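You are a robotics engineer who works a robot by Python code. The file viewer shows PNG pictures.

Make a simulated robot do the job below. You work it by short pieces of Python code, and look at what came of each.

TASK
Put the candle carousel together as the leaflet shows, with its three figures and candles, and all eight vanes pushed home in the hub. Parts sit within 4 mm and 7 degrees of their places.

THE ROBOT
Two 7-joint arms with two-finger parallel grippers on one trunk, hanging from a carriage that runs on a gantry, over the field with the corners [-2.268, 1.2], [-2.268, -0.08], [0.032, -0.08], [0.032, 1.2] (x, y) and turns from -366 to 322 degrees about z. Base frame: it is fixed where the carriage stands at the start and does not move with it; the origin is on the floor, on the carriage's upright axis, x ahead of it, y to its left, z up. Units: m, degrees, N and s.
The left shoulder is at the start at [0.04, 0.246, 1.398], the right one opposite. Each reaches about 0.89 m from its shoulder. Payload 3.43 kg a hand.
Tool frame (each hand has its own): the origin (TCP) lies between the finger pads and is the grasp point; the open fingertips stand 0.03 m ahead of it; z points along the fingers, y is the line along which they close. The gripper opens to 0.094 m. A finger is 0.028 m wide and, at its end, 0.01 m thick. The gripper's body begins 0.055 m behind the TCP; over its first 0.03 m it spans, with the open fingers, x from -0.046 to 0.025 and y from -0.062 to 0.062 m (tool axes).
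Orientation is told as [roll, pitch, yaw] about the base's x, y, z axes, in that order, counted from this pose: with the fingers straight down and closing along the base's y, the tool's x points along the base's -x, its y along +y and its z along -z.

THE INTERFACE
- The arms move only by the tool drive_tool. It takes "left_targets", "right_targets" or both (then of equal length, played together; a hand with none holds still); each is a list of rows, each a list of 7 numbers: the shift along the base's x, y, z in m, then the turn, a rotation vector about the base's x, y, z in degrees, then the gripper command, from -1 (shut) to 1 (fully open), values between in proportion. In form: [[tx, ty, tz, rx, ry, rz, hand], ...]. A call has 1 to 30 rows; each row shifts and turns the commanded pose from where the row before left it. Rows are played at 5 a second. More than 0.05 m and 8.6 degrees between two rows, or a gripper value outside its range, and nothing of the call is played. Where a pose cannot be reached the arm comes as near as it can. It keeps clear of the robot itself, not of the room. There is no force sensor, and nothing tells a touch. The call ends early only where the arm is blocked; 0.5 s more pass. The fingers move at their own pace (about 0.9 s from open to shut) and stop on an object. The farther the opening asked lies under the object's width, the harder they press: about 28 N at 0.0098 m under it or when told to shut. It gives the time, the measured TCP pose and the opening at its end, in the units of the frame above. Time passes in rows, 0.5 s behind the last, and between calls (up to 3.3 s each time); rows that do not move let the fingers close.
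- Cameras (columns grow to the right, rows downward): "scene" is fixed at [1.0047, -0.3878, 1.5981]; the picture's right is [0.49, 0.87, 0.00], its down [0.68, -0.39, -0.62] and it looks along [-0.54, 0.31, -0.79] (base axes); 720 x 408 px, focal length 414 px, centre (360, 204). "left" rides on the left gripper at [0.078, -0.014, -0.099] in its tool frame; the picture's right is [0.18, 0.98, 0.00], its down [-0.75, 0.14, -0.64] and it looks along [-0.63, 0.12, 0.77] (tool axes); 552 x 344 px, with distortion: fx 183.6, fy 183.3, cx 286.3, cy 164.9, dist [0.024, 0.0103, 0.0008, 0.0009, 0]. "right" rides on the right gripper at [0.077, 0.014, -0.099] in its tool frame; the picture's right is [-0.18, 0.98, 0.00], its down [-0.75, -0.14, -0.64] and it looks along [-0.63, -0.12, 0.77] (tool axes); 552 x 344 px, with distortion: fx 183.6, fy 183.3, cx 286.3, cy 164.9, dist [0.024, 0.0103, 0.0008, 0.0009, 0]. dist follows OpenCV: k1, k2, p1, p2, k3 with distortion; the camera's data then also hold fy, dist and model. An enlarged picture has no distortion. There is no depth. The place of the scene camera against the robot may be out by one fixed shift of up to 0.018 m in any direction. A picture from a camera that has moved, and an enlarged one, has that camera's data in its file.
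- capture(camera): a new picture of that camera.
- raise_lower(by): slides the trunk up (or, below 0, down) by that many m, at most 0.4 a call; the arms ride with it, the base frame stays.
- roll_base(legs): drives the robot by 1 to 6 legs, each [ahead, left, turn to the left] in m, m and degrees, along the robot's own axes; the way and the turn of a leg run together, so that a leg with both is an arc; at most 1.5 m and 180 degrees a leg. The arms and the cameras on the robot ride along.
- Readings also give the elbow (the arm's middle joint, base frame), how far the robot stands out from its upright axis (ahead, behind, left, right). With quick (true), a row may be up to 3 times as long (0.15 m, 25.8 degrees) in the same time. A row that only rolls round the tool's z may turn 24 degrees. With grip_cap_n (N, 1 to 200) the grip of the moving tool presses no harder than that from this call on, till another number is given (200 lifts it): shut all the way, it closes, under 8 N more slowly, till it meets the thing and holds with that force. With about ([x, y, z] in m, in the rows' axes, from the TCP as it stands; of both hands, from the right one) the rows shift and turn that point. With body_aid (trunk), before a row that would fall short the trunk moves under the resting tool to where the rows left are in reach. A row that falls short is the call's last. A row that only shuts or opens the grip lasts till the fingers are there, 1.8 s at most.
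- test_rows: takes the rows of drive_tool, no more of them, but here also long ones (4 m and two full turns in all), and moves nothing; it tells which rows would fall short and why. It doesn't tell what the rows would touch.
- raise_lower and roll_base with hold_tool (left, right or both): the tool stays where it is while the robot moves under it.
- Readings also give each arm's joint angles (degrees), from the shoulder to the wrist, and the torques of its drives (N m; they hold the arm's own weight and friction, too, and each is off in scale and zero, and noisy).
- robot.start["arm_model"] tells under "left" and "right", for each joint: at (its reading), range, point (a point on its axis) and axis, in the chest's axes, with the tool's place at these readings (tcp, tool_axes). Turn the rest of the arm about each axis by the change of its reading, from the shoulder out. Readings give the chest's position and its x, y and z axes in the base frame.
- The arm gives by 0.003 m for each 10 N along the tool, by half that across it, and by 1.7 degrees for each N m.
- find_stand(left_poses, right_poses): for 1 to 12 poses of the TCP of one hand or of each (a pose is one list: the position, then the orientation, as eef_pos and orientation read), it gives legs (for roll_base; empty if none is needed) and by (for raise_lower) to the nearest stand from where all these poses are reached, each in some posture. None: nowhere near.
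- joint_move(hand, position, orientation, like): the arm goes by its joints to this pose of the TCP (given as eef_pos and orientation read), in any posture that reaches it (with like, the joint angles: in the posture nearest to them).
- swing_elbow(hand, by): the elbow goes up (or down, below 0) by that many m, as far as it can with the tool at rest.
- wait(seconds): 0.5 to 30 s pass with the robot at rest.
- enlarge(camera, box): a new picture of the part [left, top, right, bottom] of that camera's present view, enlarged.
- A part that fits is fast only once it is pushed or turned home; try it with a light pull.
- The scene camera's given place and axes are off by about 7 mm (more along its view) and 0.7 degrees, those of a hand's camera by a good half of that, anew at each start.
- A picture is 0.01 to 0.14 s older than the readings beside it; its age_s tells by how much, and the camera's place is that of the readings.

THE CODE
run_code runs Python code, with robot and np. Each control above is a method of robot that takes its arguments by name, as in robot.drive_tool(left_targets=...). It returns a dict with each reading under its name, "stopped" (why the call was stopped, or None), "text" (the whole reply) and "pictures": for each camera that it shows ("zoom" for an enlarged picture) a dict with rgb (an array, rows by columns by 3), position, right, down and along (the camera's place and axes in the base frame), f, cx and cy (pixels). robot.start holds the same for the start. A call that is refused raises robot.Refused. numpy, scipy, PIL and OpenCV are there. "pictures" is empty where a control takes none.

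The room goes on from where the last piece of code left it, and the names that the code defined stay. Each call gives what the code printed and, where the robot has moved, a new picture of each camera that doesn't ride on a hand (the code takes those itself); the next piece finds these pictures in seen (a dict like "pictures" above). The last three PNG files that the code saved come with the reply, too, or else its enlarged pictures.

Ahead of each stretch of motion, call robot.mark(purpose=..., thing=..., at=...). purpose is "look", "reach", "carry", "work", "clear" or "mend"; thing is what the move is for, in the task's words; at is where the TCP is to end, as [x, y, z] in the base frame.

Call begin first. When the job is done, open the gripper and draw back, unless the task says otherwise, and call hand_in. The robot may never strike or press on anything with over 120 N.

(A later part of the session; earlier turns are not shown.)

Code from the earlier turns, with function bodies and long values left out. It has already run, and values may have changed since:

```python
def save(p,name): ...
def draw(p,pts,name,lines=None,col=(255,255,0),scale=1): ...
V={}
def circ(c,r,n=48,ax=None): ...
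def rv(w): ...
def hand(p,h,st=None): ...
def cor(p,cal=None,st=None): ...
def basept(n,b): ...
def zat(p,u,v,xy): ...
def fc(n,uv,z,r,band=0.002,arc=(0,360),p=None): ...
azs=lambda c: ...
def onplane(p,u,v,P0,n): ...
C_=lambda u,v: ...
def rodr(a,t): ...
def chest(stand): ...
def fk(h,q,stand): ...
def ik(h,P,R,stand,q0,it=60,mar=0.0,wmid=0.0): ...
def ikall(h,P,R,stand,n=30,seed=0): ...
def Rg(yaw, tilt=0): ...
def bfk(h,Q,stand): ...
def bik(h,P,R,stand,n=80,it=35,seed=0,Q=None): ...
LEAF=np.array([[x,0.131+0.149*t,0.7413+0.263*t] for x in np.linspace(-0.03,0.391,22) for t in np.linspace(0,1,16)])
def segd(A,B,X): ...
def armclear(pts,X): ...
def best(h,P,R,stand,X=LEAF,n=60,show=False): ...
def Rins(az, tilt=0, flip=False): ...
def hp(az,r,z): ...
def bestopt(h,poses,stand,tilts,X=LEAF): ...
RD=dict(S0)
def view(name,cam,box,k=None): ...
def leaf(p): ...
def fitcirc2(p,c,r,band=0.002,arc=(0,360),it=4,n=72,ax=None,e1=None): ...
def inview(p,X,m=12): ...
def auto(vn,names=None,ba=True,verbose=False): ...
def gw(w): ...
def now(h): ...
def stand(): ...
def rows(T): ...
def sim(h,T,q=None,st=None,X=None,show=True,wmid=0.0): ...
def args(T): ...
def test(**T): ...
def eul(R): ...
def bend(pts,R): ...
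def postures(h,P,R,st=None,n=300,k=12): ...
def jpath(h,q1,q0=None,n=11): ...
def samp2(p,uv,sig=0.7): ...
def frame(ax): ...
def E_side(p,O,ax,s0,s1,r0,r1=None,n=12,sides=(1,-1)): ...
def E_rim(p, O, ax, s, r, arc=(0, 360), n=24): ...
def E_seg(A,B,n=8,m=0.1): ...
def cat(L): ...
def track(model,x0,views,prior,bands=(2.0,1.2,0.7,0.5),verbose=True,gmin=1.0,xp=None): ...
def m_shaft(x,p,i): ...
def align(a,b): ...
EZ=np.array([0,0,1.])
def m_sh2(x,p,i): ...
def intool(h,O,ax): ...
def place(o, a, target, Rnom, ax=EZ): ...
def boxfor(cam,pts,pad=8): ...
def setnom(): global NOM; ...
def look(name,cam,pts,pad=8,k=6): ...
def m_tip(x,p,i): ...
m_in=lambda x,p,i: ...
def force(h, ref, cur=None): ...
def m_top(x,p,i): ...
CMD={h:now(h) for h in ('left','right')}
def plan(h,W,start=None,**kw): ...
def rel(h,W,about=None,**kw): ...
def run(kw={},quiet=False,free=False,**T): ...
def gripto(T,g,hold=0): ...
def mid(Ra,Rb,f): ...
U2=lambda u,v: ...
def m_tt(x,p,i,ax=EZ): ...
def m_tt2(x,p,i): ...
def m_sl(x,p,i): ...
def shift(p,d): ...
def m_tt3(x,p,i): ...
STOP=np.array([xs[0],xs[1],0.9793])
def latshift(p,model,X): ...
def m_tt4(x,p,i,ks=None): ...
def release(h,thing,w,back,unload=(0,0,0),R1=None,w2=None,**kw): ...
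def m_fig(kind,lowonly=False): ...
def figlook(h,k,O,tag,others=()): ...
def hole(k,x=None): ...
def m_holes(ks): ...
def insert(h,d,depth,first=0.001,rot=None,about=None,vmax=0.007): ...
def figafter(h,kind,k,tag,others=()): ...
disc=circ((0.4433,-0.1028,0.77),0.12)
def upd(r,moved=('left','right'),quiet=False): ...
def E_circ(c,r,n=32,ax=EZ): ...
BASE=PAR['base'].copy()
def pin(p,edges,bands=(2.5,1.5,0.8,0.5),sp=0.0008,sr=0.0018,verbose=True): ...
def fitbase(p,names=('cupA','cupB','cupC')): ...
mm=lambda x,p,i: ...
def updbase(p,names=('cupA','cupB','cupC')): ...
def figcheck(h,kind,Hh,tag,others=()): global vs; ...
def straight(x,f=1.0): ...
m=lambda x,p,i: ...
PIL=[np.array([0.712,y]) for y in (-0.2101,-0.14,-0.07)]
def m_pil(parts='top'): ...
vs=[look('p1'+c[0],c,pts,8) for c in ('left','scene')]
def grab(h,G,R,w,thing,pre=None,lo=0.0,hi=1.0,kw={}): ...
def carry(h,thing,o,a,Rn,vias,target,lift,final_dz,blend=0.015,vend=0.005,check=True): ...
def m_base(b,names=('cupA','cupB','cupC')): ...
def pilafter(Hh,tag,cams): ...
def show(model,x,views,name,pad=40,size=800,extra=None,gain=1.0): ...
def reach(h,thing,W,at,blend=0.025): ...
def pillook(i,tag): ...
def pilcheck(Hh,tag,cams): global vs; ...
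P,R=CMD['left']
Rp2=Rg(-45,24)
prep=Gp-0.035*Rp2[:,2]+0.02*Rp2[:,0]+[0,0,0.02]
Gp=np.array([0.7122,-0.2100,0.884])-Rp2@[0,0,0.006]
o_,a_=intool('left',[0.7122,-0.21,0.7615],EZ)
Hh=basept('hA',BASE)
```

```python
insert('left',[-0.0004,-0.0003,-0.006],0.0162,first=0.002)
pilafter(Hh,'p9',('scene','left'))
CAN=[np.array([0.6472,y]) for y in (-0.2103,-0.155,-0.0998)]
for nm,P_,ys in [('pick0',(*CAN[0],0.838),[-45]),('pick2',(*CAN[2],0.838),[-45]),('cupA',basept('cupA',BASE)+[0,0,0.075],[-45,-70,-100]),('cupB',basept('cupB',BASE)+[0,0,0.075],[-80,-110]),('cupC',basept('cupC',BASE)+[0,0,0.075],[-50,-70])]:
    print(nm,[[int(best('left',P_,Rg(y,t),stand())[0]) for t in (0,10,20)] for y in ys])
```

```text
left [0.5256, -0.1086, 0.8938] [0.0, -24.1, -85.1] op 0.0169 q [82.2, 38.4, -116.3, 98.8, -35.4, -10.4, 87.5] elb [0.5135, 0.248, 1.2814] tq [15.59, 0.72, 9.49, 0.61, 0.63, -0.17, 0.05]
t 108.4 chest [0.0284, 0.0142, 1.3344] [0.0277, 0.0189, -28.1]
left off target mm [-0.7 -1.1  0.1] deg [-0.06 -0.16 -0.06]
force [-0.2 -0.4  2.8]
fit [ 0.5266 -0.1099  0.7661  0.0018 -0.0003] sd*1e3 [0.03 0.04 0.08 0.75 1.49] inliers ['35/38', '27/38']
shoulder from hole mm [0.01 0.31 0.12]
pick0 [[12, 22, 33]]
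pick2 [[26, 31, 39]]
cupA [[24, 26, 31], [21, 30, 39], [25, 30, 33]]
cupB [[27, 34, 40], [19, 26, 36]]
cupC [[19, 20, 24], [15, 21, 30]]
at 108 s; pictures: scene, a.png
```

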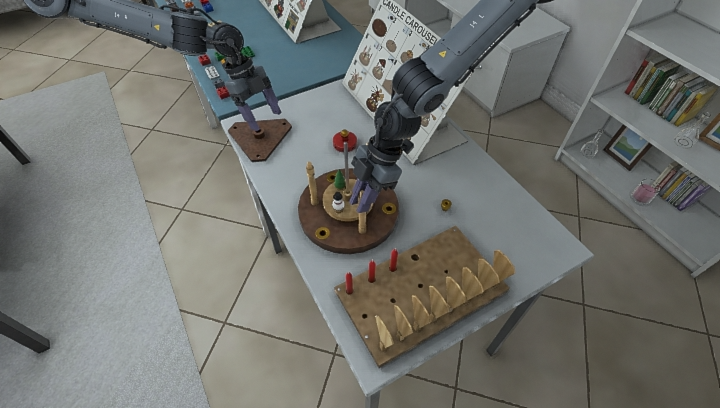

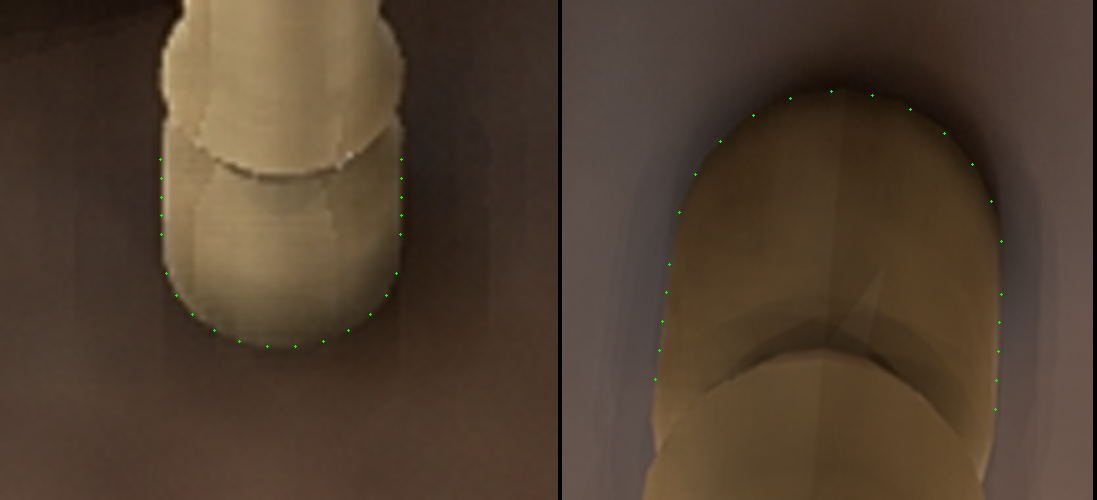

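```python
def boxes(h,op):
    I=np.eye(3); Bx=[]
    def b(x0,x1,y0,y1,z0,z1): Bx.append((np.array([x0+x1,y0+y1,z0+z1])/2,I,abs(np.array([x1-x0,y1-y0,z1-z0]))/2))
    for s_ in (1,-1):
        b(-.0145,.0145,s_*op/2,s_*(op/2+.011),0.0,0.03); b(-.017,.017,s_*op/2,s_*(op/2+.016),-.075,0.005)
    b(-.026,.026,-.05,.05,-.107,-.055); b(-.047,-.024,-.018,.018,-.1,-.055)
    for a in (0,np.pi/6,np.pi/3): Bx.append((np.array([0,0,-0.125]),rv([0,0,a]),np.array([.04,.04,.02])))
    for a in (0,np.pi/6,np.pi/3): Bx.append((np.array([0,0,-0.19]),rv([0,0,a]),np.array([.045,.045,.048])))
    c,Ac=NOM[h]; Bx.append((c-0.012*Ac[:,2],Ac,np.array([.023,.023,.015])))
    b(.03,.085,c[1]-.012,c[1]+.012,-.14,-.11)
    return Bx
def boxlines(P,R,Bx):
    L=[]
    for c,A_,e in Bx:
        C=lambda i,j,k: P+R@(c+A_@(e*[i,j,k]))
        for k in (1,-1): L.append([C(1,1,k),C(1,-1,k),C(-1,-1,k),C(-1,1,k),C(1,1,k)])
        for i in (1,-1):
            for j in (1,-1): L.append([C(i,j,1),C(i,j,-1)])
    return L
def handclear(h,P,R,op,X,rad,skip=0):
    Y=(X-P)@R; D=[]
    for c,A_,e in boxes(h,op)[skip:]: D.append(np.linalg.norm(np.maximum(abs((Y-c)@A_)-e,0),axis=1)-rad)
    D=np.array(D); i,j=np.unravel_index(D.argmin(),D.shape); return D[i,j],i+skip,X[j]
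def col(xy,z0,z1,r): z=np.linspace(z0,z1,max(2,int((z1-z0)/0.008)+1)); return np.column_stack([np.full_like(z,xy[0]),np.full_like(z,xy[1]),z,np.full_like(z,r)])
OB={'shaft':col(BASE,0.8,0.977,0.005)}
for n in ('hA','hB','hC'): OB[n]=np.vstack([col(basept(n,BASE),0.77,0.89,0.01),col(basept(n,BASE),0.89,0.907,0.006)])
for k in range(3): OB['fig%d'%k]=col(hole(k),0.8,0.845,0.015)
OB['leaf']=np.column_stack([LEAF,np.full(len(LEAF),0.01)]); OB['hub']=col((0.2234,0.005),0.75,0.785,0.02)
def obs(skip=()): A_=np.vstack([v for k,v in OB.items() if k not in skip]); return A_[:,:3],A_[:,3]
def pathclear(h,T,skip=()):
    X,rad=obs(skip); w=(9,)
    for a,b in zip(T,T[1:]):
        for f in (0.25,0.5,0.75,1): w=min(w,(*handclear(h,a[0]*(1-f)+b[0]*f,mid(a[1],b[1],f),max((a[2]*(1-f)+b[2]*f+1)*0.047,RD[h+'_opening'] if b[2]==-1 else 0),X,rad),),key=lambda t:t[0])
    print('hand clearance %.3f box %d at'%w[:2],w[2].round(3)); return w[0]
p=look('h1','scene',[now('left')[0]+d for d in ([0,0,-0.03],[-0.05,0.15,0.25],[-0.08,0,0.15])],15); draw(p,[],'a.png',boxlines(*now('left'),boxes('left',0.017)),scale=1)
draw(cor(V['s9']),[],'b.png',boxlines(*hand(V['s9'],'right'),boxes('right',0.06)),scale=2)
X,rad=obs()
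for n in ('cupA','cupB','cupC'):
    for t in (5,15):
        print(n,t,[(y,int(1e3*handclear('left',basept(n,BASE)+[0,0,0.076]-Rg(y,t)@[0,0,0.012]*[1,1,0],Rg(y,t),0.03,X,rad)[0])) for y in range(-180,1,15)])
```

```text
cupA 5 [(-180, 12), (-165, 15), (-150, 14), (-135, 6), (-120, 5), (-105, 11), (-90, -1), (-75, -5), (-60, -2), (-45, 11), (-30, 5), (-15, 5), (0, 11)]
cupA 15 [(-180, 12), (-165, 15), (-150, 14), (-135, 5), (-120, 4), (-105, 9), (-90, 1), (-75, -5), (-60, -5), (-45, 4), (-30, 4), (-15, 4), (0, 11)]
cupB 5 [(-180, 11), (-165, 17), (-150, 24), (-135, 29), (-120, 29), (-105, 24), (-90, 17), (-75, 11), (-60, 11), (-45, 14), (-30, 13), (-15, 6), (0, 5)]
cupB 15 [(-180, 13), (-165, 16), (-150, 22), (-135, 27), (-120, 26), (-105, 22), (-90, 16), (-75, 13), (-60, 11), (-45, 14), (-30, 13), (-15, 5), (0, 4)]
cupC 5 [(-180, -2), (-165, 11), (-150, 5), (-135, 5), (-120, 11), (-105, 15), (-90, 15), (-75, 12), (-60, 13), (-45, 18), (-30, 26), (-15, 30), (0, 30)]
cupC 15 [(-180, -5), (-165, 4), (-150, 4), (-135, 4), (-120, 11), (-105, 15), (-90, 15), (-75, 13), (-60, 14), (-45, 17), (-30, 23), (-15, 28), (0, 28)]
at 108 s; pictures: a.png, b.png
```

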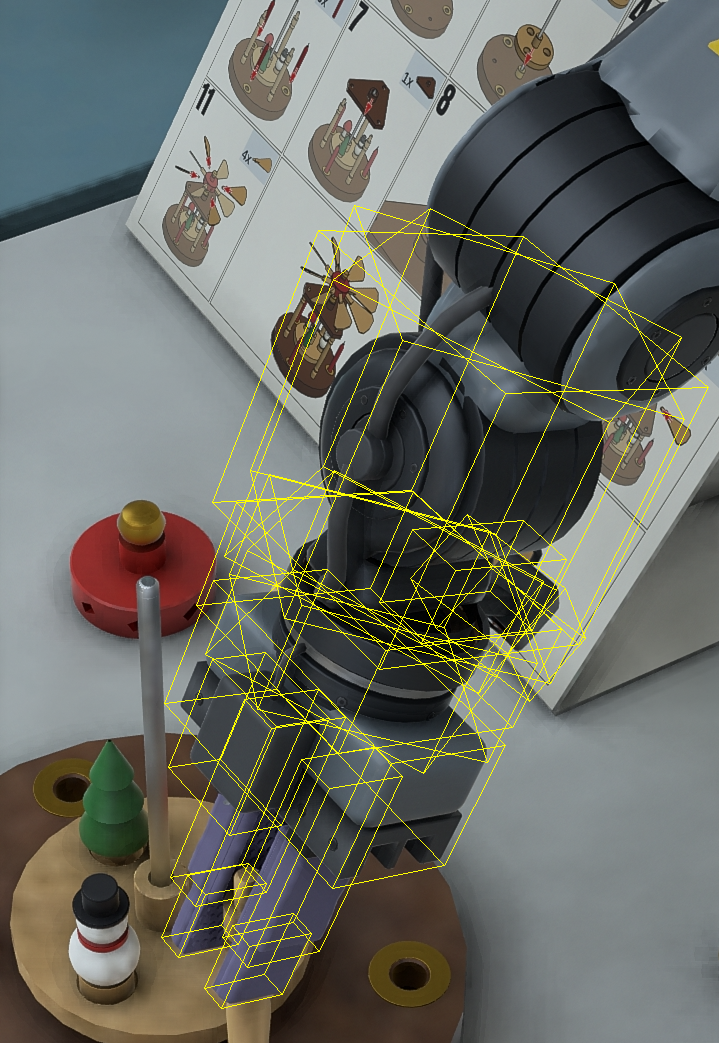

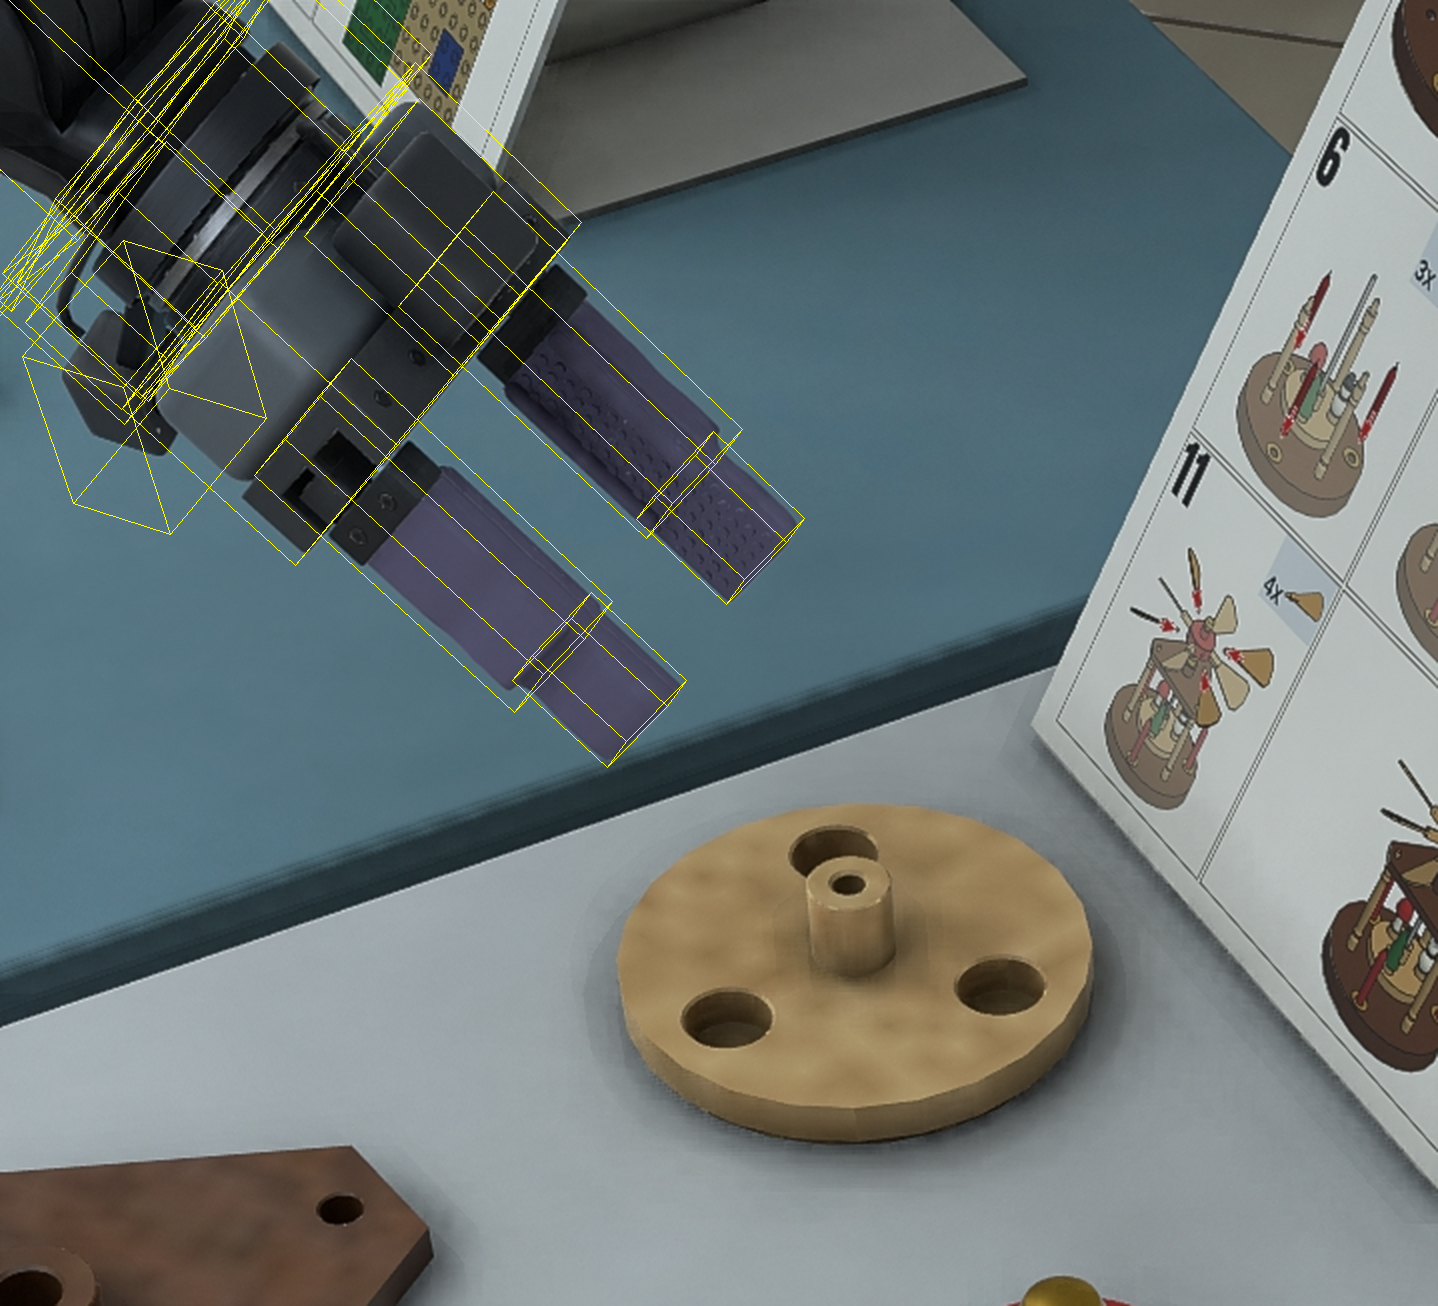

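```python
_boxes=boxes
def boxes(h,op):
    Bx=_boxes(h,op); c,Ac=NOM[h]; Bx[-2]=(c-0.014*Ac[:,2],Ac,np.array([.018,.018,.017])); return Bx
def elbowout(h,P,R,n=150):
    Q,pts,mar=bik(h,np.array(P,float),R,stand(),n); ok=(Q[:,2]<-40)&(abs(Q[:,5])<80)
    if not ok.any(): return None
    i=np.where(ok)[0][mar[ok].min(1).argmax()]; return Q[i].round(0),int(mar[i].min())
for n,t,ys in [('cupA',5,(-170,-200,-220,-245)),('cupC',12,(-45,-55,-65,-90,-100)),('cupB',20,(-100,-120))]:
    for y in ys:
        P_=basept(n,BASE)+[0,0,0.076]-Rg(y,t)@[0,0,0.012]*[1,1,0]; c=handclear('left',P_,Rg(y,t),0.03,X,rad); print(n,t,y,'%.3f'%c[0],c[1],c[2].round(2),elbowout('left',P_,Rg(y,t)))
for y in (-45,-90,-135): print('pick2',y,elbowout('left',(*CAN[2],0.838),Rg(y,5)))
```

```text
cupA 5 -170 0.014 3 [ 0.46 -0.14  0.84] (array([  79.,    4., -120.,   64.,  -57.,    8.,   12.]), 26)
cupA 5 -200 0.014 3 [ 0.46 -0.14  0.84] (array([  78.,    2., -118.,   60.,  -61.,    8.,  -20.]), 22)
cupA 5 -220 0.023 3 [ 0.46 -0.14  0.84] (array([  80.,   -1., -123.,   60.,  -60.,   11.,  -37.]), 22)
cupA 5 -245 0.031 3 [ 0.46 -0.14  0.84] (array([  79.,   -2., -122.,   59.,  -62.,    8.,  -62.]), 21)
cupC 12 -45 0.019 0 [ 0.4  -0.1   0.82] (array([  60.,   23., -102.,  109.,  -70.,  -45.,  154.]), 14)
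cupC 12 -55 0.016 1 [ 0.4  -0.1   0.84] (array([  76.,   18., -121.,  112.,  -54.,  -36.,  150.]), 21)
cupC 12 -65 0.013 1 [ 0.4  -0.1   0.84] (array([  76.,   20., -122.,  112.,  -51.,  -34.,  138.]), 24)
cupC 12 -90 0.016 1 [ 0.4  -0.1   0.84] (array([  69.,   27., -113.,  111.,  -53.,  -32.,  104.]), 31)
cupC 12 -100 0.016 1 [ 0.4  -0.1   0.84] (array([  71.,   27., -114.,  110.,  -51.,  -28.,   93.]), 32)
cupB 20 -100 0.019 2 [ 0.46 -0.07  0.82] (array([  67.,   50., -105.,  100.,  -42.,  -11.,   60.]), 41)
cupB 20 -120 0.026 2 [ 0.46 -0.07  0.82] (array([  72.,   47., -109.,   96.,  -44.,   -1.,   43.]), 37)
pick2 -45 (array([  77.,   17., -116.,   54.,  -54.,    4.,  115.]), 29)
pick2 -90 (array([  74.,   17., -109.,   49.,  -58.,    6.,   64.]), 26)
pick2 -135 (array([  77.,   13., -119.,   44.,  -56.,   17.,   22.]), 27)
at 108 s; pictures: none, as the robot has not moved
```

```python
def m_can(zs=(0.025,0.075),bottom=False,wick=False):
    # x[:3]: centre of the candle's foot
    def m(x,p,i):
        O=x[:3]; ax=np.array([x[3],x[4],1.]); L=[E_side(p,O,ax,zs[0],zs[1],0.007,n=14)]
        if bottom: L.append(E_rim(p,O,ax,0.0005,0.0068,(-75,75),12))
        return cat(L)
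    return m
def canlook(i,tag):
    O=np.array([*CAN[i],0.7445]); pts=np.vstack([circ(O,0.025),O+[0,0,0.11]]); vs=[look(tag+c[0],c,pts,8) for c in ('left','scene')]
    m=m_can((0.03,0.082)); x=track(m,[*O,0,0],vs,[.002,.002,1e-6,.01,.01]); show(m,x,vs,'a.png',size=700,pad=60); return x
for i in range(3): OB['rc%d'%i]=col(CAN[i],0.77,0.843,0.007)
P,R=CMD['left']; Rc=Rg(-80,12)
release('left','pillar',0.036,-0.05*R[:,2]+[0,0,0.02],w2=0.036)
Gc=np.array([*CAN[2],0.824])-Rc@[0,0,0.012]; prec=Gc-0.04*Rc[:,2]+0.015*Rc[:,0]+[0,0,0.012]
W=[(prec-0.03*Rc[:,2]+[-0.01,0,0.035],Rc,gw(0.036)),(prec,Rc,gw(0.036))]; assert pathclear('left',plan('left',W,blend=0.025))>0.008
reach('left','candle',W,Gc)
x=canlook(2,'c1')
```

```text
left off target mm [-1.3 -1.1  0.3] deg [-0.06 -0.16 -0.06]
hand clearance 0.017 box 2 at [ 0.647 -0.1    0.843]
left rows 8 maxerr 0.0001 q [  84.   30. -118.   73.  -47.    5.   84.] elbow [0.516 0.198 1.29 ] min margin [ 79.  53.  29.  38.  32. 107.  81.] clear 0.245
left [0.6435, -0.0758, 0.8847] [0.1, -11.9, -80.1] op 0.0359 q [82.8, 29.8, -116.8, 71.7, -47.3, 4.6, 83.2] elb [0.5158, 0.1981, 1.2898] tq [20.19, 0.98, 9.29, -0.83, 0.66, -0.18, 0.15]
t 112.3 chest [0.027, 0.0154, 1.3427] [0.0277, 0.0189, -28.1]
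left off target mm [ 0.7 -1.1  1. ] deg [ 0.12 -0.08 -0.08]
fit [ 0.6455 -0.0992  0.7445 -0.0026  0.0082] sd*1e3 [0.11 0.22 0.   1.85 3.75] inliers ['27/28', '27/28']
at 112 s; pictures: scene, a.png
```

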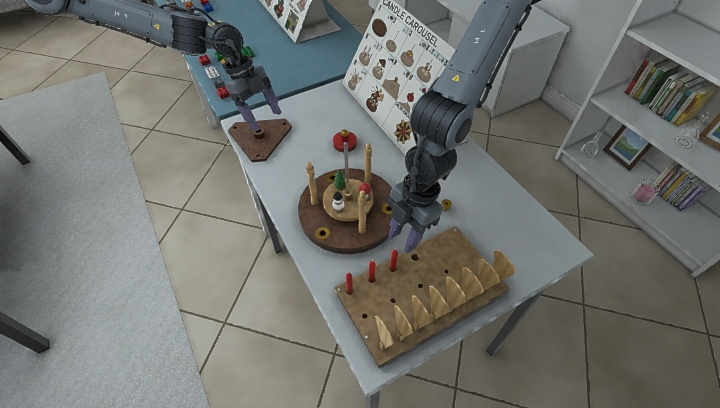

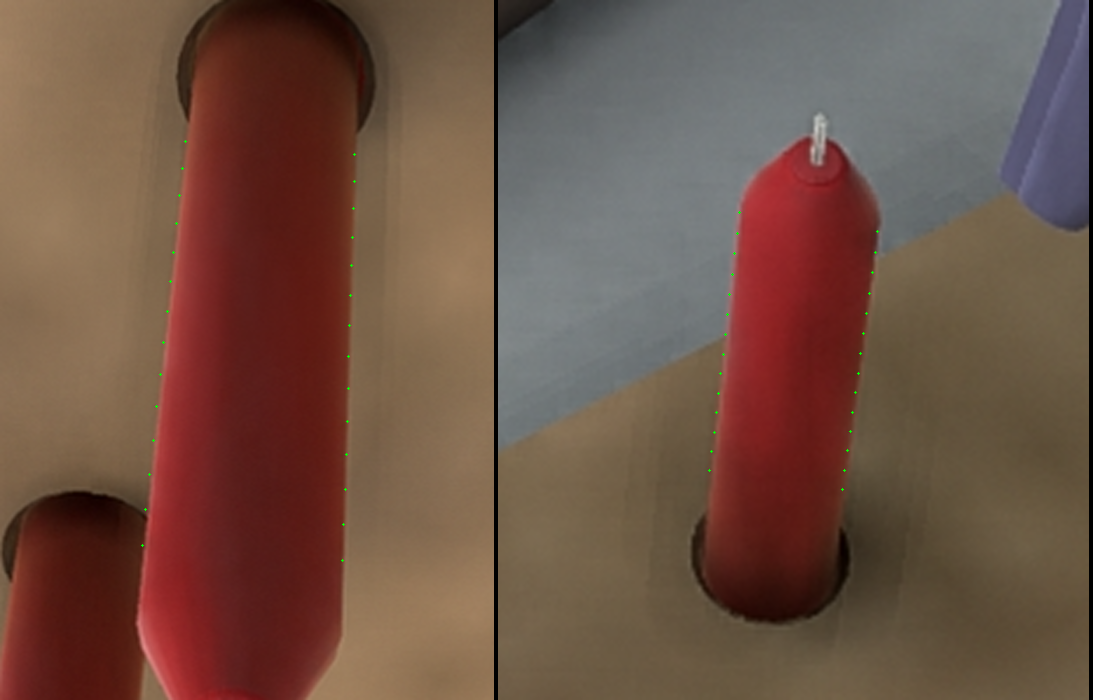

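```python
Gc=np.array([CAN[2][0]-0.0008,CAN[2][1],0.824])-Rc@[0,0,0.012]; grab('left',Gc,Rc,0.03,'candle',Gc-0.02*Rc[:,2]+0.002*Rc[:,0],0.011,0.015); del OB['rc2']
o_,a_=intool('left',[*CAN[2],0.7425],EZ); o_[1]=0; print(o_,a_)
def carry(h,thing,o,a,Rn,vias,target,lift,final_dz,blend=0.015,vend=0.005,body=None,skip=()):
    P,R=CMD[h]; Ph,Rh=place(o,a,target,Rn); W=[(P+np.array(lift),R)]; O0=P+np.array(lift)+R@o
    pts=[O0]+[np.array(v,float) for v in vias]; L=np.cumsum([np.linalg.norm(b-a_) for a_,b in zip(pts,pts[1:])])
    for v,l in zip(pts[1:],L):
        Rv=mid(R,Rh,l/L[-1]); W.append((v-Rv@o,Rv))
    W.append((Ph,Rh)); T=plan(h,W,blend=blend,vend=vend)
    print(' '.join(str((t[0]+t[1]@o).round(3)) for t in T)); sim(h,T); assert pathclear(h,T,skip)>0.008
    if body is not None:
        X,rad=obs(skip); w=9
        for t0,t1 in zip(T,T[1:]):
            for f in (0.33,0.66,1):
                O=(t0[0]+t0[1]@o)*(1-f)+(t1[0]+t1[1]@o)*f; w=min(w,(np.linalg.norm((O+body[:,:3])[:,None]-X[None],axis=2)-rad[None]-body[:,3:]).min())
        print('part clearance %.3f'%w); assert w>0.008
    Rw,n=args({h:T}); txt=robot.test_rows(**{h+'_targets':Rw[h]})['text'] if n<=30 else 'every'; assert txt.startswith('every'),txt
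    robot.mark(purpose='carry',thing=thing,at=[float(v) for v in Ph+[0,0,final_dz]]); run(free=True,**{h:T})
CB=col((0,0),0.005,0.105,0.007)
Hh=basept('cupC',BASE)
carry('left','candle',o_,a_,Rg(-90,12),[(0.55,-0.045,0.9),(0.45,-0.04,0.94),(0.365,-0.065,0.935),Hh+[0,0,0.13]],Hh+[0,0,0.005],[0,0,0.06],-0.025,body=CB)
def cancheck(n,tag,cams,hid):
    global vs
    Hh=basept(n,BASE); P,R=now('left'); O=P+R@o_; ax=R@a_; pts=np.vstack([circ(Hh,0.03),O+[0,0,0.07]]); vs=[]
    for c in cams:
        if c=='scene': p=look(tag+c[0],c,np.vstack([pts,circ(np.array([*BASE[:3]]),0.12)]),4); updbase(p,[k for k in ('cupA','cupB','cupC') if k not in hid])
        else: p=look(tag+c[0],c,np.vstack([pts,circ(Hh,0.04)]),8)
        vs.append(p)
    Hh=basept(n,BASE); vs=[pin(p,lambda q:E_rim(q,Hh,EZ,0,0.017,(-150,150),48),bands=(2.2,1.2,0.5)) for p in vs]
    m=m_can((0.003,0.05),True); x=track(m,[*O,ax[0],ax[1]],vs,[.002,.002,.003,.007,.007],bands=(2.5,1.5,1.0,0.6,0.4))
    print('pred',O,'cup',Hh,'to go mm',((Hh-x[:3])*1e3).round(2))
    show(m,x,vs,'a.png',size=700,pad=20,extra=np.vstack([circ(Hh,0.017,24),circ(Hh,0.0085,16)])); return x,Hh-x[:3]
xf,d=cancheck('cupC','c2',('left','scene','right'),['cupC'])
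```

```text
left [0.6465, -0.0978, 0.8349] [0.3, -12.0, -80.1] op 0.0128 q [78.2, 22.6, -119.5, 61.0, -42.8, 7.3, 82.6] elb [0.5082, 0.1557, 1.2565] tq [20.84, 1.04, 7.94, -1.07, 0.61, -0.11, 0.2]
t 114.0 chest [0.0288, 0.0153, 1.3361] [0.0277, 0.0189, -28.1]
left off target mm [ 0.5 -0.5 -0.8] deg [ 0.05 -0.29 -0.04]
[0.0172 0.     0.0908] [-0.2079  0.0051 -0.9781]
[ 0.646 -0.099  0.743] [ 0.646 -0.099  0.753] [ 0.646 -0.099  0.776] [ 0.639 -0.095  0.81 ] [ 0.614 -0.081  0.836] [ 0.589 -0.067  0.861] [ 0.563 -0.052  0.887] [ 0.532 -0.044  0.907] [ 0.496 -0.042  0.922] [ 0.46  -0.041  0.936] [ 0.423 -0.048  0.938] [ 0.386 -0.059  0.936] [ 0.357 -0.075  0.922] [ 0.342 -0.093  0.893] [ 0.341 -0.094  0.861] [ 0.341 -0.094  0.834] [ 0.341 -0.094  0.812] [ 0.341 -0.094  0.795] [ 0.341 -0.094  0.782] [ 0.341 -0.094  0.774] [ 0.341 -0.094  0.771]
left rows 20 maxerr 0.0001 q [  79.   23. -121.  114.  -49.  -28.  111.] elbow [0.507 0.159 1.259] min margin [69. 46. 26. 12. 20. 87. 45.] clear 0.229
hand clearance 0.027 box 4 at [ 0.407 -0.027  0.907]
part clearance 0.031
left [0.3422, -0.0937, 0.863] [0.2, -12.2, -90.0] op 0.0127 q [78.5, 22.7, -121.5, 113.6, -47.9, -28.5, 110.2] elb [0.5074, 0.1598, 1.2574] tq [14.78, 0.71, 9.27, 3.09, 0.38, -0.1, 0.14]
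t 118.4 chest [0.029, 0.0157, 1.3409] [0.0277, 0.0189, -28.1]
left off target mm [ 1.6 -1.8 -0.8] deg [-0.2   0.1   0.04]
fit [ 0.4428 -0.1026 -1.1365] sd*1e3 [0.04 0.04 0.44] inliers ['80/80']
base moved mm/mrad [-0.43 -0.12  1.73]
fit [ 0.0002 -0.     -0.0001 -0.0003 -0.0004  0.    ] sd*1e3 [0.16 0.15 0.15 1.66 1.6  1.8 ] inliers ['48/48']
fit [-0.0001 -0.0004 -0.0002 -0.0022  0.0006 -0.0004] sd*1e3 [0.5  0.4  0.46 1.54 1.49 1.62] inliers ['45/48']
fit [ 0.3416 -0.0942  0.7729 -0.0117  0.0043] sd*1e3 [0.03 0.04 0.06 1.03 1.6 ] inliers ['36/40', '29/40', '36/40']
pred [ 0.3425 -0.0961  0.7706] cup [ 0.3411 -0.0939  0.7664] to go mm [-0.56  0.25 -6.43]
at 118 s; pictures: scene, a.png
```

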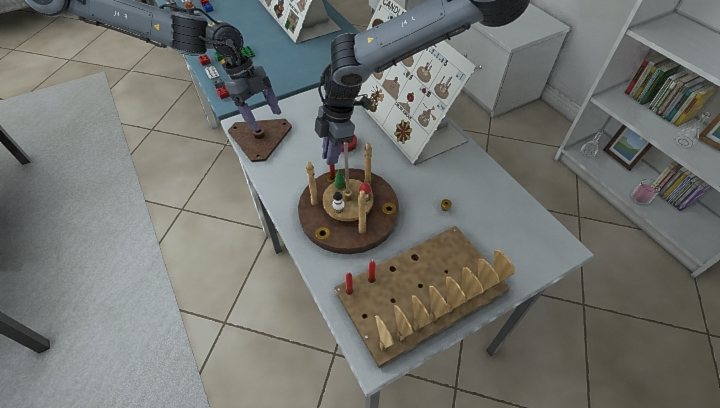

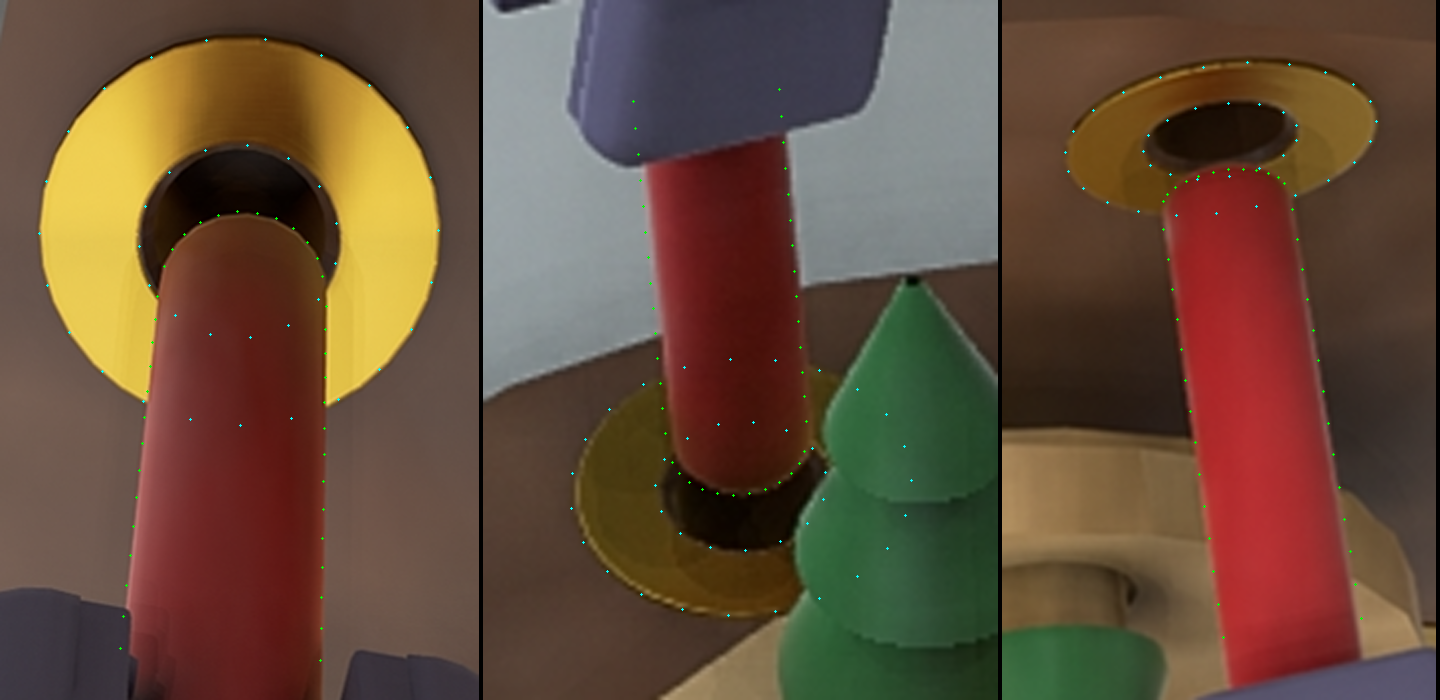

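```python
insert('left',d,0.0195,first=0.002,rot=straight(xf,0.5),about=xf[:3])
o_,a_=None,None
```

```text
left [0.3416, -0.0912, 0.8377] [0.0, -12.0, -90.0] op 0.0127 q [75.6, 22.2, -122.4, 110.1, -45.2, -29.1, 107.0] elb [0.5019, 0.1563, 1.2423] tq [13.07, -0.02, 8.28, 3.23, 0.35, 0.19, 0.15]
t 120.0 chest [0.0293, 0.0158, 1.3408] [0.0277, 0.0189, -28.1]
left off target mm [0.6 1.2 0.1] deg [-0.06 -0.07 -0.01]
force [1.6 0.4 4. ]
at 120 s; pictures: scene
```

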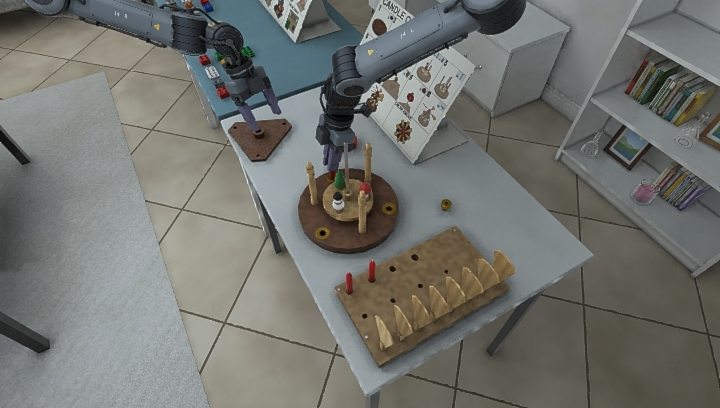

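```python
OB['cupC']=col(basept('cupC',BASE),0.77,0.847,0.007)
P,R=CMD['left']; Rc=Rg(-100,8)
release('left','candle',0.03,-0.02*R[:,2]+[-0.004,0,0.05],w2=0.032)
Gc=np.array([*CAN[1],0.824])-Rc@[0,0,0.012]; prec=Gc-0.045*Rc[:,2]+0.008*Rc[:,0]+[0,0,0.012]
W=[((0.35,-0.055,0.975),mid(R,Rc,0.1),gw(0.034)),((0.46,-0.02,0.985),mid(R,Rc,0.4),gw(0.036)),(prec+[-0.015,0.015,0.07],Rc,gw(0.036)),(prec,Rc,gw(0.036))]; assert pathclear('left',plan('left',W,blend=0.025))>0.008
reach('left','candle',W,Gc)
x=canlook(1,'c3')
s18=look('s18','scene',np.vstack([disc,STOP]),5); r6=pin(look('r6','right',disc,10,5),lambda q:m_base(BASE)); save(s18,'b.png'); save(r6,'c.png')
```

```text
left off target mm [ 0.   0.1 -0.1] deg [-0.26 -0.27  0.03]
hand clearance 0.020 box 2 at [ 0.647 -0.155  0.843]
left rows 15 maxerr 0.0001 q [  85.   14. -123.   54.  -51.   18.   66.] elbow [0.499 0.104 1.288] min margin [73. 37. 24. 14. 24. 89. 52.] clear 0.248
left [0.6484, -0.1376, 0.8913] [0.1, -8.1, -99.7] op 0.0359 q [84.4, 14.1, -122.1, 53.9, -51.3, 17.6, 66.0] elb [0.4959, 0.1071, 1.2905] tq [22.15, 0.28, 7.73, -2.29, 0.49, -0.18, 0.22]
t 125.3 chest [0.0289, 0.0151, 1.3377] [0.0277, 0.0189, -28.1]
left off target mm [-1.6  1.8 -0. ] deg [-0.12 -0.08  0.31]
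fit [ 0.6478 -0.1557  0.7445  0.0025 -0.0014] sd*1e3 [0.08 0.17 0.   1.25 2.94] inliers ['20/28', '24/28']
fit [-0.0006 -0.0014  0.0004 -0.0028  0.0006  0.0028] sd*1e3 [0.23 0.26 0.28 0.57 0.62 0.67] inliers ['92/120']
at 125 s; pictures: scene, a.png, b.png, c.png
```

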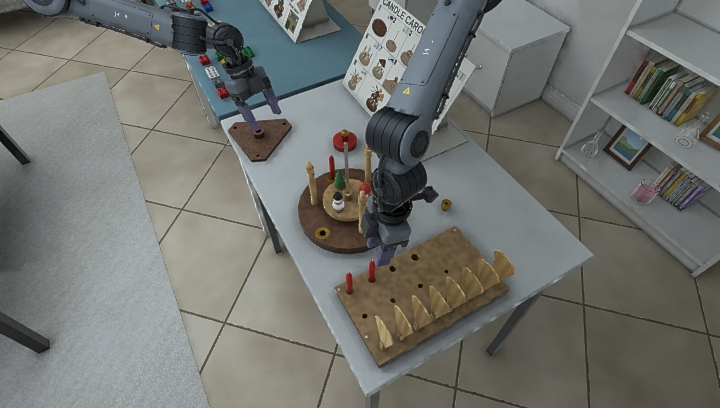

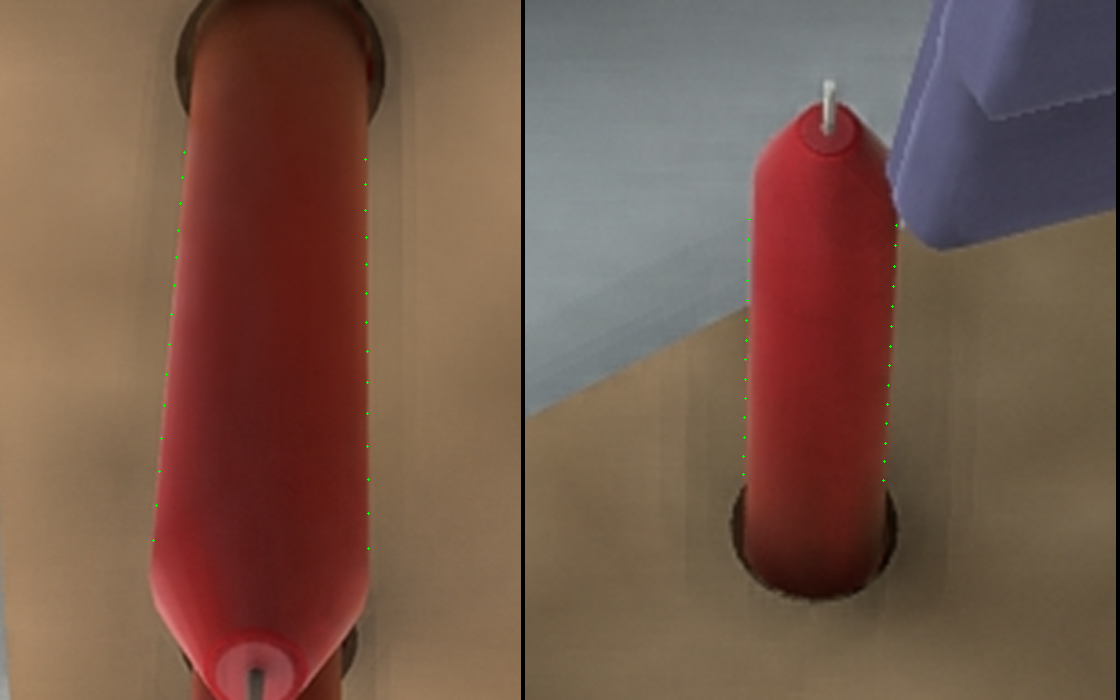

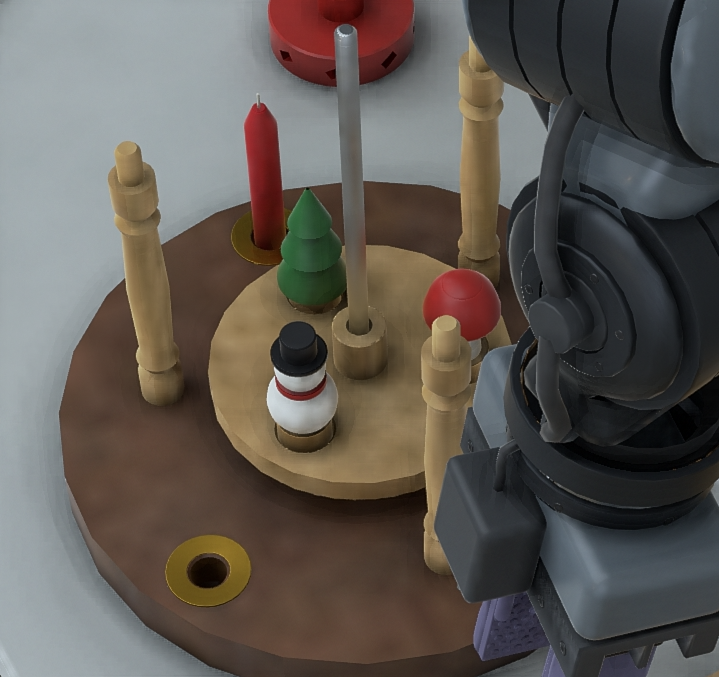

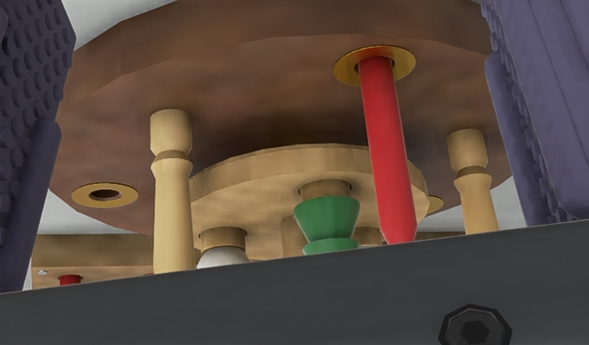

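```python
print('wick',zat(s18,258,95,basept('cupC',BASE)))
for i in range(8):
    y=-0.217+0.042*i; OB['v%d'%i]=np.array([[0.782+dx,y,z,0.003] for dx,z in [(-0.027,0.847),(-0.021,0.857),(-0.01,0.859),(0,0.86),(0.01,0.859),(0.021,0.857),(0.027,0.847),(-0.021,0.825),(-0.016,0.805),(0,0.84),(0,0.82),(-0.013,0.84),(0.013,0.84)]])
Gc=np.array([CAN[1][0]+0.0005,CAN[1][1]-0.0003,0.824])-Rc@[0,0,0.012]; grab('left',Gc,Rc,0.03,'candle',Gc-0.02*Rc[:,2]+0.002*Rc[:,0],0.011,0.015); del OB['rc1']
o_,a_=intool('left',[*CAN[1],0.7445],EZ); o_[1]=0; print(o_,a_)
Hh=basept('cupA',BASE)
carry('left','candle',o_,a_,Rg(-225,8),[(0.58,-0.185,0.83),(0.515,-0.21,0.82),Hh+[0.002,-0.002,0.04]],Hh+[0,0,0.005],[0,0,0.07],-0.024,body=CB)
xf,d=cancheck('cupA','c4',('left','scene','right'),['cupC'])
```

```text
wick (np.float64(0.8532923942689633), np.float64(-0.8277557421543646))
left [0.6476, -0.1532, 0.8371] [-0.2, -8.1, -100.1] op 0.0129 q [76.4, 5.7, -125.2, 37.4, -47.9, 22.6, 62.6] elb [0.4695, 0.0654, 1.2421] tq [22.18, 0.44, 5.84, -2.64, 0.3, -0.11, 0.13]
t 127.1 chest [0.029, 0.0151, 1.3377] [0.0277, 0.0189, -28.1]
left off target mm [-0.4  0.5  1.2] deg [-0.06  0.21 -0.13]
[0.0112 0.     0.0919] [-0.1409 -0.0035 -0.99  ]
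[ 0.648 -0.155  0.743] [ 0.648 -0.155  0.753] [ 0.648 -0.155  0.777] [ 0.646 -0.156  0.813] [ 0.636 -0.16   0.816] [ 0.626 -0.165  0.818] [ 0.617 -0.169  0.821] [ 0.607 -0.173  0.823] [ 0.598 -0.177  0.826] [ 0.588 -0.182  0.828] [ 0.578 -0.186  0.83 ] [ 0.568 -0.19   0.828] [ 0.558 -0.193  0.827] [ 0.548 -0.197  0.825] [ 0.538 -0.201  0.824] [ 0.528 -0.205  0.822] [ 0.518 -0.209  0.821] [ 0.51  -0.207  0.817] [ 0.502 -0.204  0.814] [ 0.496 -0.201  0.81 ] [ 0.491 -0.199  0.808] [ 0.487 -0.197  0.795] [ 0.487 -0.196  0.782] [ 0.486 -0.196  0.774] [ 0.486 -0.195  0.771]
left rows 24 maxerr 0.0001 q [  92.  -10. -147.   66.  -39.   30.  -22.] elbow [ 0.437 -0.01   1.324] min margin [ 72.  13.   0.  38.  31.  80. 108.] clear 0.250
hand clearance 0.025 box 2 at [ 0.464 -0.138  0.836]
part clearance 0.036
left [0.4855, -0.1964, 0.8661] [-0.1, -8.1, 135.2] op 0.0129 q [83.8, -3.6, -127.6, 59.3, -59.4, 18.7, -39.0] elb [0.4484, 0.0148, 1.2852] tq [20.33, -0.05, 7.65, -1.96, -0.08, -0.1, 0.13]
t 132.2 chest [0.0289, 0.0156, 1.3395] [0.0277, 0.0189, -28.1]
left off target mm [-1.5  0.6  2.1] deg [-0.07  0.07  0.19]
fit [ 0.4428 -0.1026 -1.136 ] sd*1e3 [0.04 0.04 0.46] inliers ['73/80']
base moved mm/mrad [-0.42 -0.12  2.17]
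fit [-0.0004 -0.0024  0.0003 -0.0006  0.0008 -0.    ] sd*1e3 [0.16 0.16 0.16 1.65 1.67 1.8 ] inliers ['48/48']
fit [ 0.0005 -0.0004  0.0003 -0.0009  0.0014 -0.0008] sd*1e3 [0.66 0.51 0.54 1.59 1.31 1.44] inliers ['48/48']
fit [ 0.4852 -0.1953  0.7723  0.0114 -0.0081] sd*1e3 [0.05 0.04 0.08 3.01 1.99] inliers ['37/40', '35/40', '30/40']
pred [ 0.4843 -0.195   0.7735] cup [ 0.486  -0.1955  0.7664] to go mm [ 0.76 -0.2  -5.93]
at 132 s; pictures: scene, a.png
```

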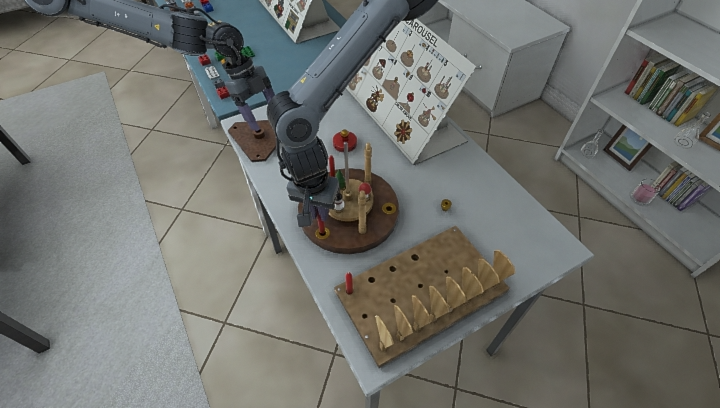

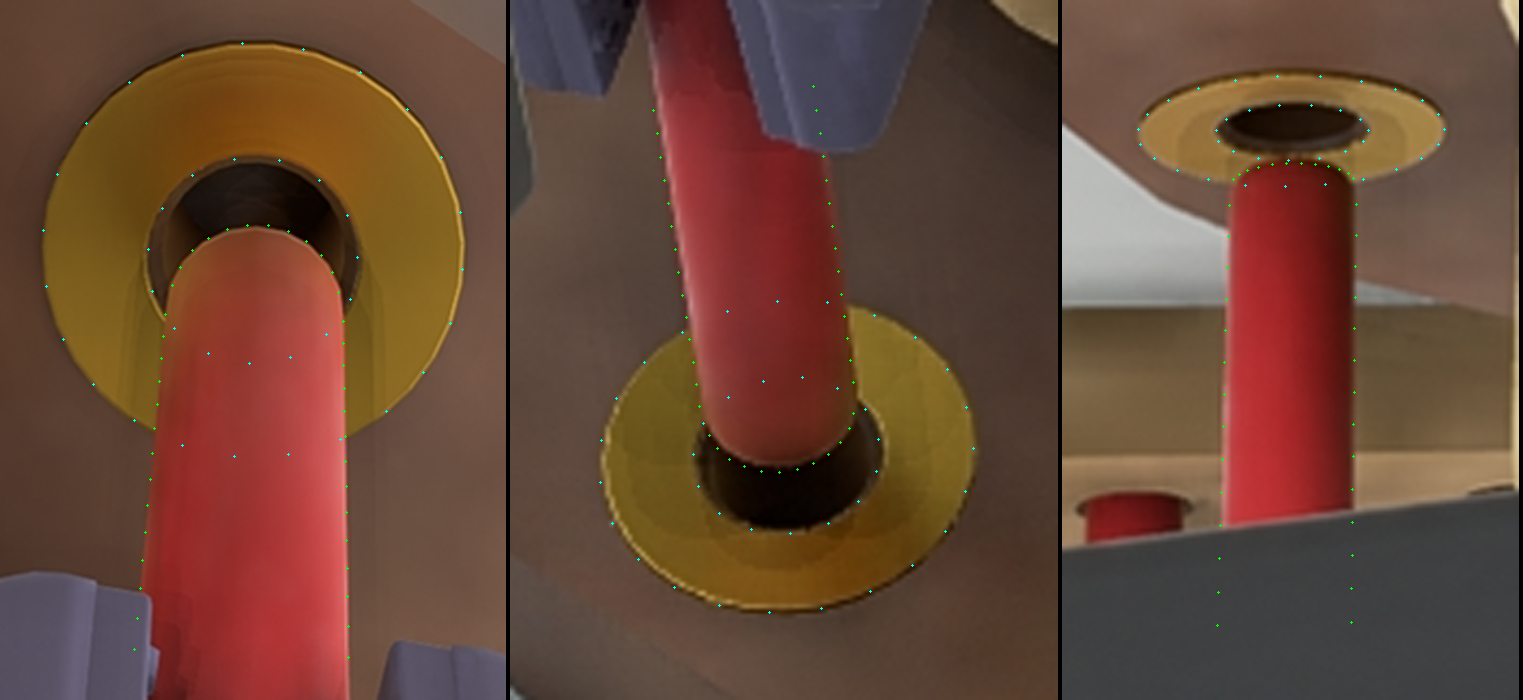

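```python
insert('left',d,0.0197,first=0.002,rot=straight(xf,0.4),about=xf[:3])
```

```text
left [0.4868, -0.1966, 0.8414] [-0.1, -7.9, 134.7] op 0.0129 q [80.4, -4.7, -127.6, 55.1, -59.1, 17.5, -41.5] elb [0.4435, 0.0129, 1.2619] tq [18.65, -0.78, 6.88, -1.89, 0.03, -0.41, 0.23]
t 133.8 chest [0.0288, 0.0145, 1.3368] [0.0277, 0.0189, -28.1]
left off target mm [-0.1  0.1  2.4] deg [-0.    0.17 -0.37]
force [-0.4  0.5  4.3]
at 134 s; pictures: scene
```

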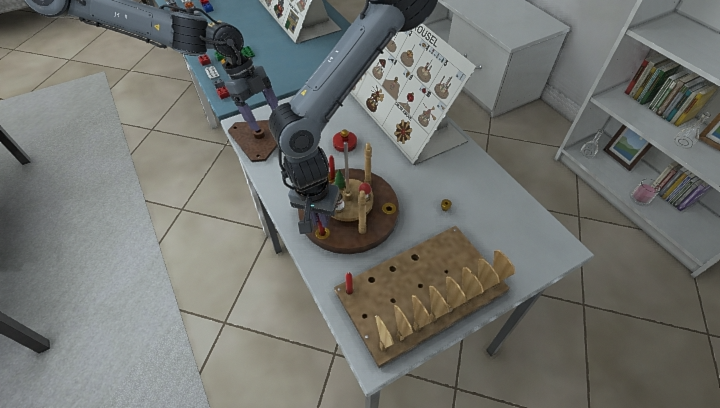

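```python
OB['cupA']=col(basept('cupA',BASE),0.77,0.847,0.007)
P,R=CMD['left']; Rc=Rg(-80,20)
Gc=np.array([*CAN[0],0.824])-Rc@[0,0,0.012]; prec=Gc-0.045*Rc[:,2]+0.004*Rc[:,0]+[0,0,0.012]; print(elbowout('left',Gc,Rc))
release('left','candle',0.03,-0.05*R[:,2]+[0,0,0.012],w2=0.032)
W=[((0.56,-0.195,0.94),Rg(-165,10),gw(0.034)),(prec+[-0.012,0.008,0.035],Rc,gw(0.036)),(prec,Rc,gw(0.036))]; assert pathclear('left',plan('left',W,blend=0.025))>0.008
reach('left','candle',W,Gc)
x=canlook(0,'c5')
```

```text
(array([  70.,    9., -104.,   39.,  -45.,    6.,   71.]), 32)
left off target mm [-0.4  0.5 -1. ] deg [-0.15 -0.11 -0.08]
hand clearance 0.020 box 0 at [ 0.647 -0.21   0.843]
left rows 24 maxerr 0.0001 q [ 69.  19. -87.  54. -56.  -6.  68.] elbow [0.491 0.14  1.219] min margin [ 83.  21.  24.  52.  14.  96. 101.] clear 0.207
left [0.6439, -0.1883, 0.8886] [-0.1, -20.0, -79.9] op 0.0353 q [67.8, 18.8, -84.4, 53.2, -56.8, -7.8, 65.7] elb [0.487, 0.1389, 1.2148] tq [21.13, 1.13, 9.22, 2.27, 0.8, 0.03, 0.14]
t 141.1 chest [0.0288, 0.0144, 1.3368] [0.0277, 0.0189, -28.1]
left off target mm [ 0.7 -0.9  0.4] deg [-0.02  0.09  0.07]
fit [ 0.6484 -0.2108  0.7445  0.0008 -0.0012] sd*1e3 [0.09 0.17 0.   1.6  2.93] inliers ['27/28', '27/28']
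at 141 s; pictures: scene, a.png
```

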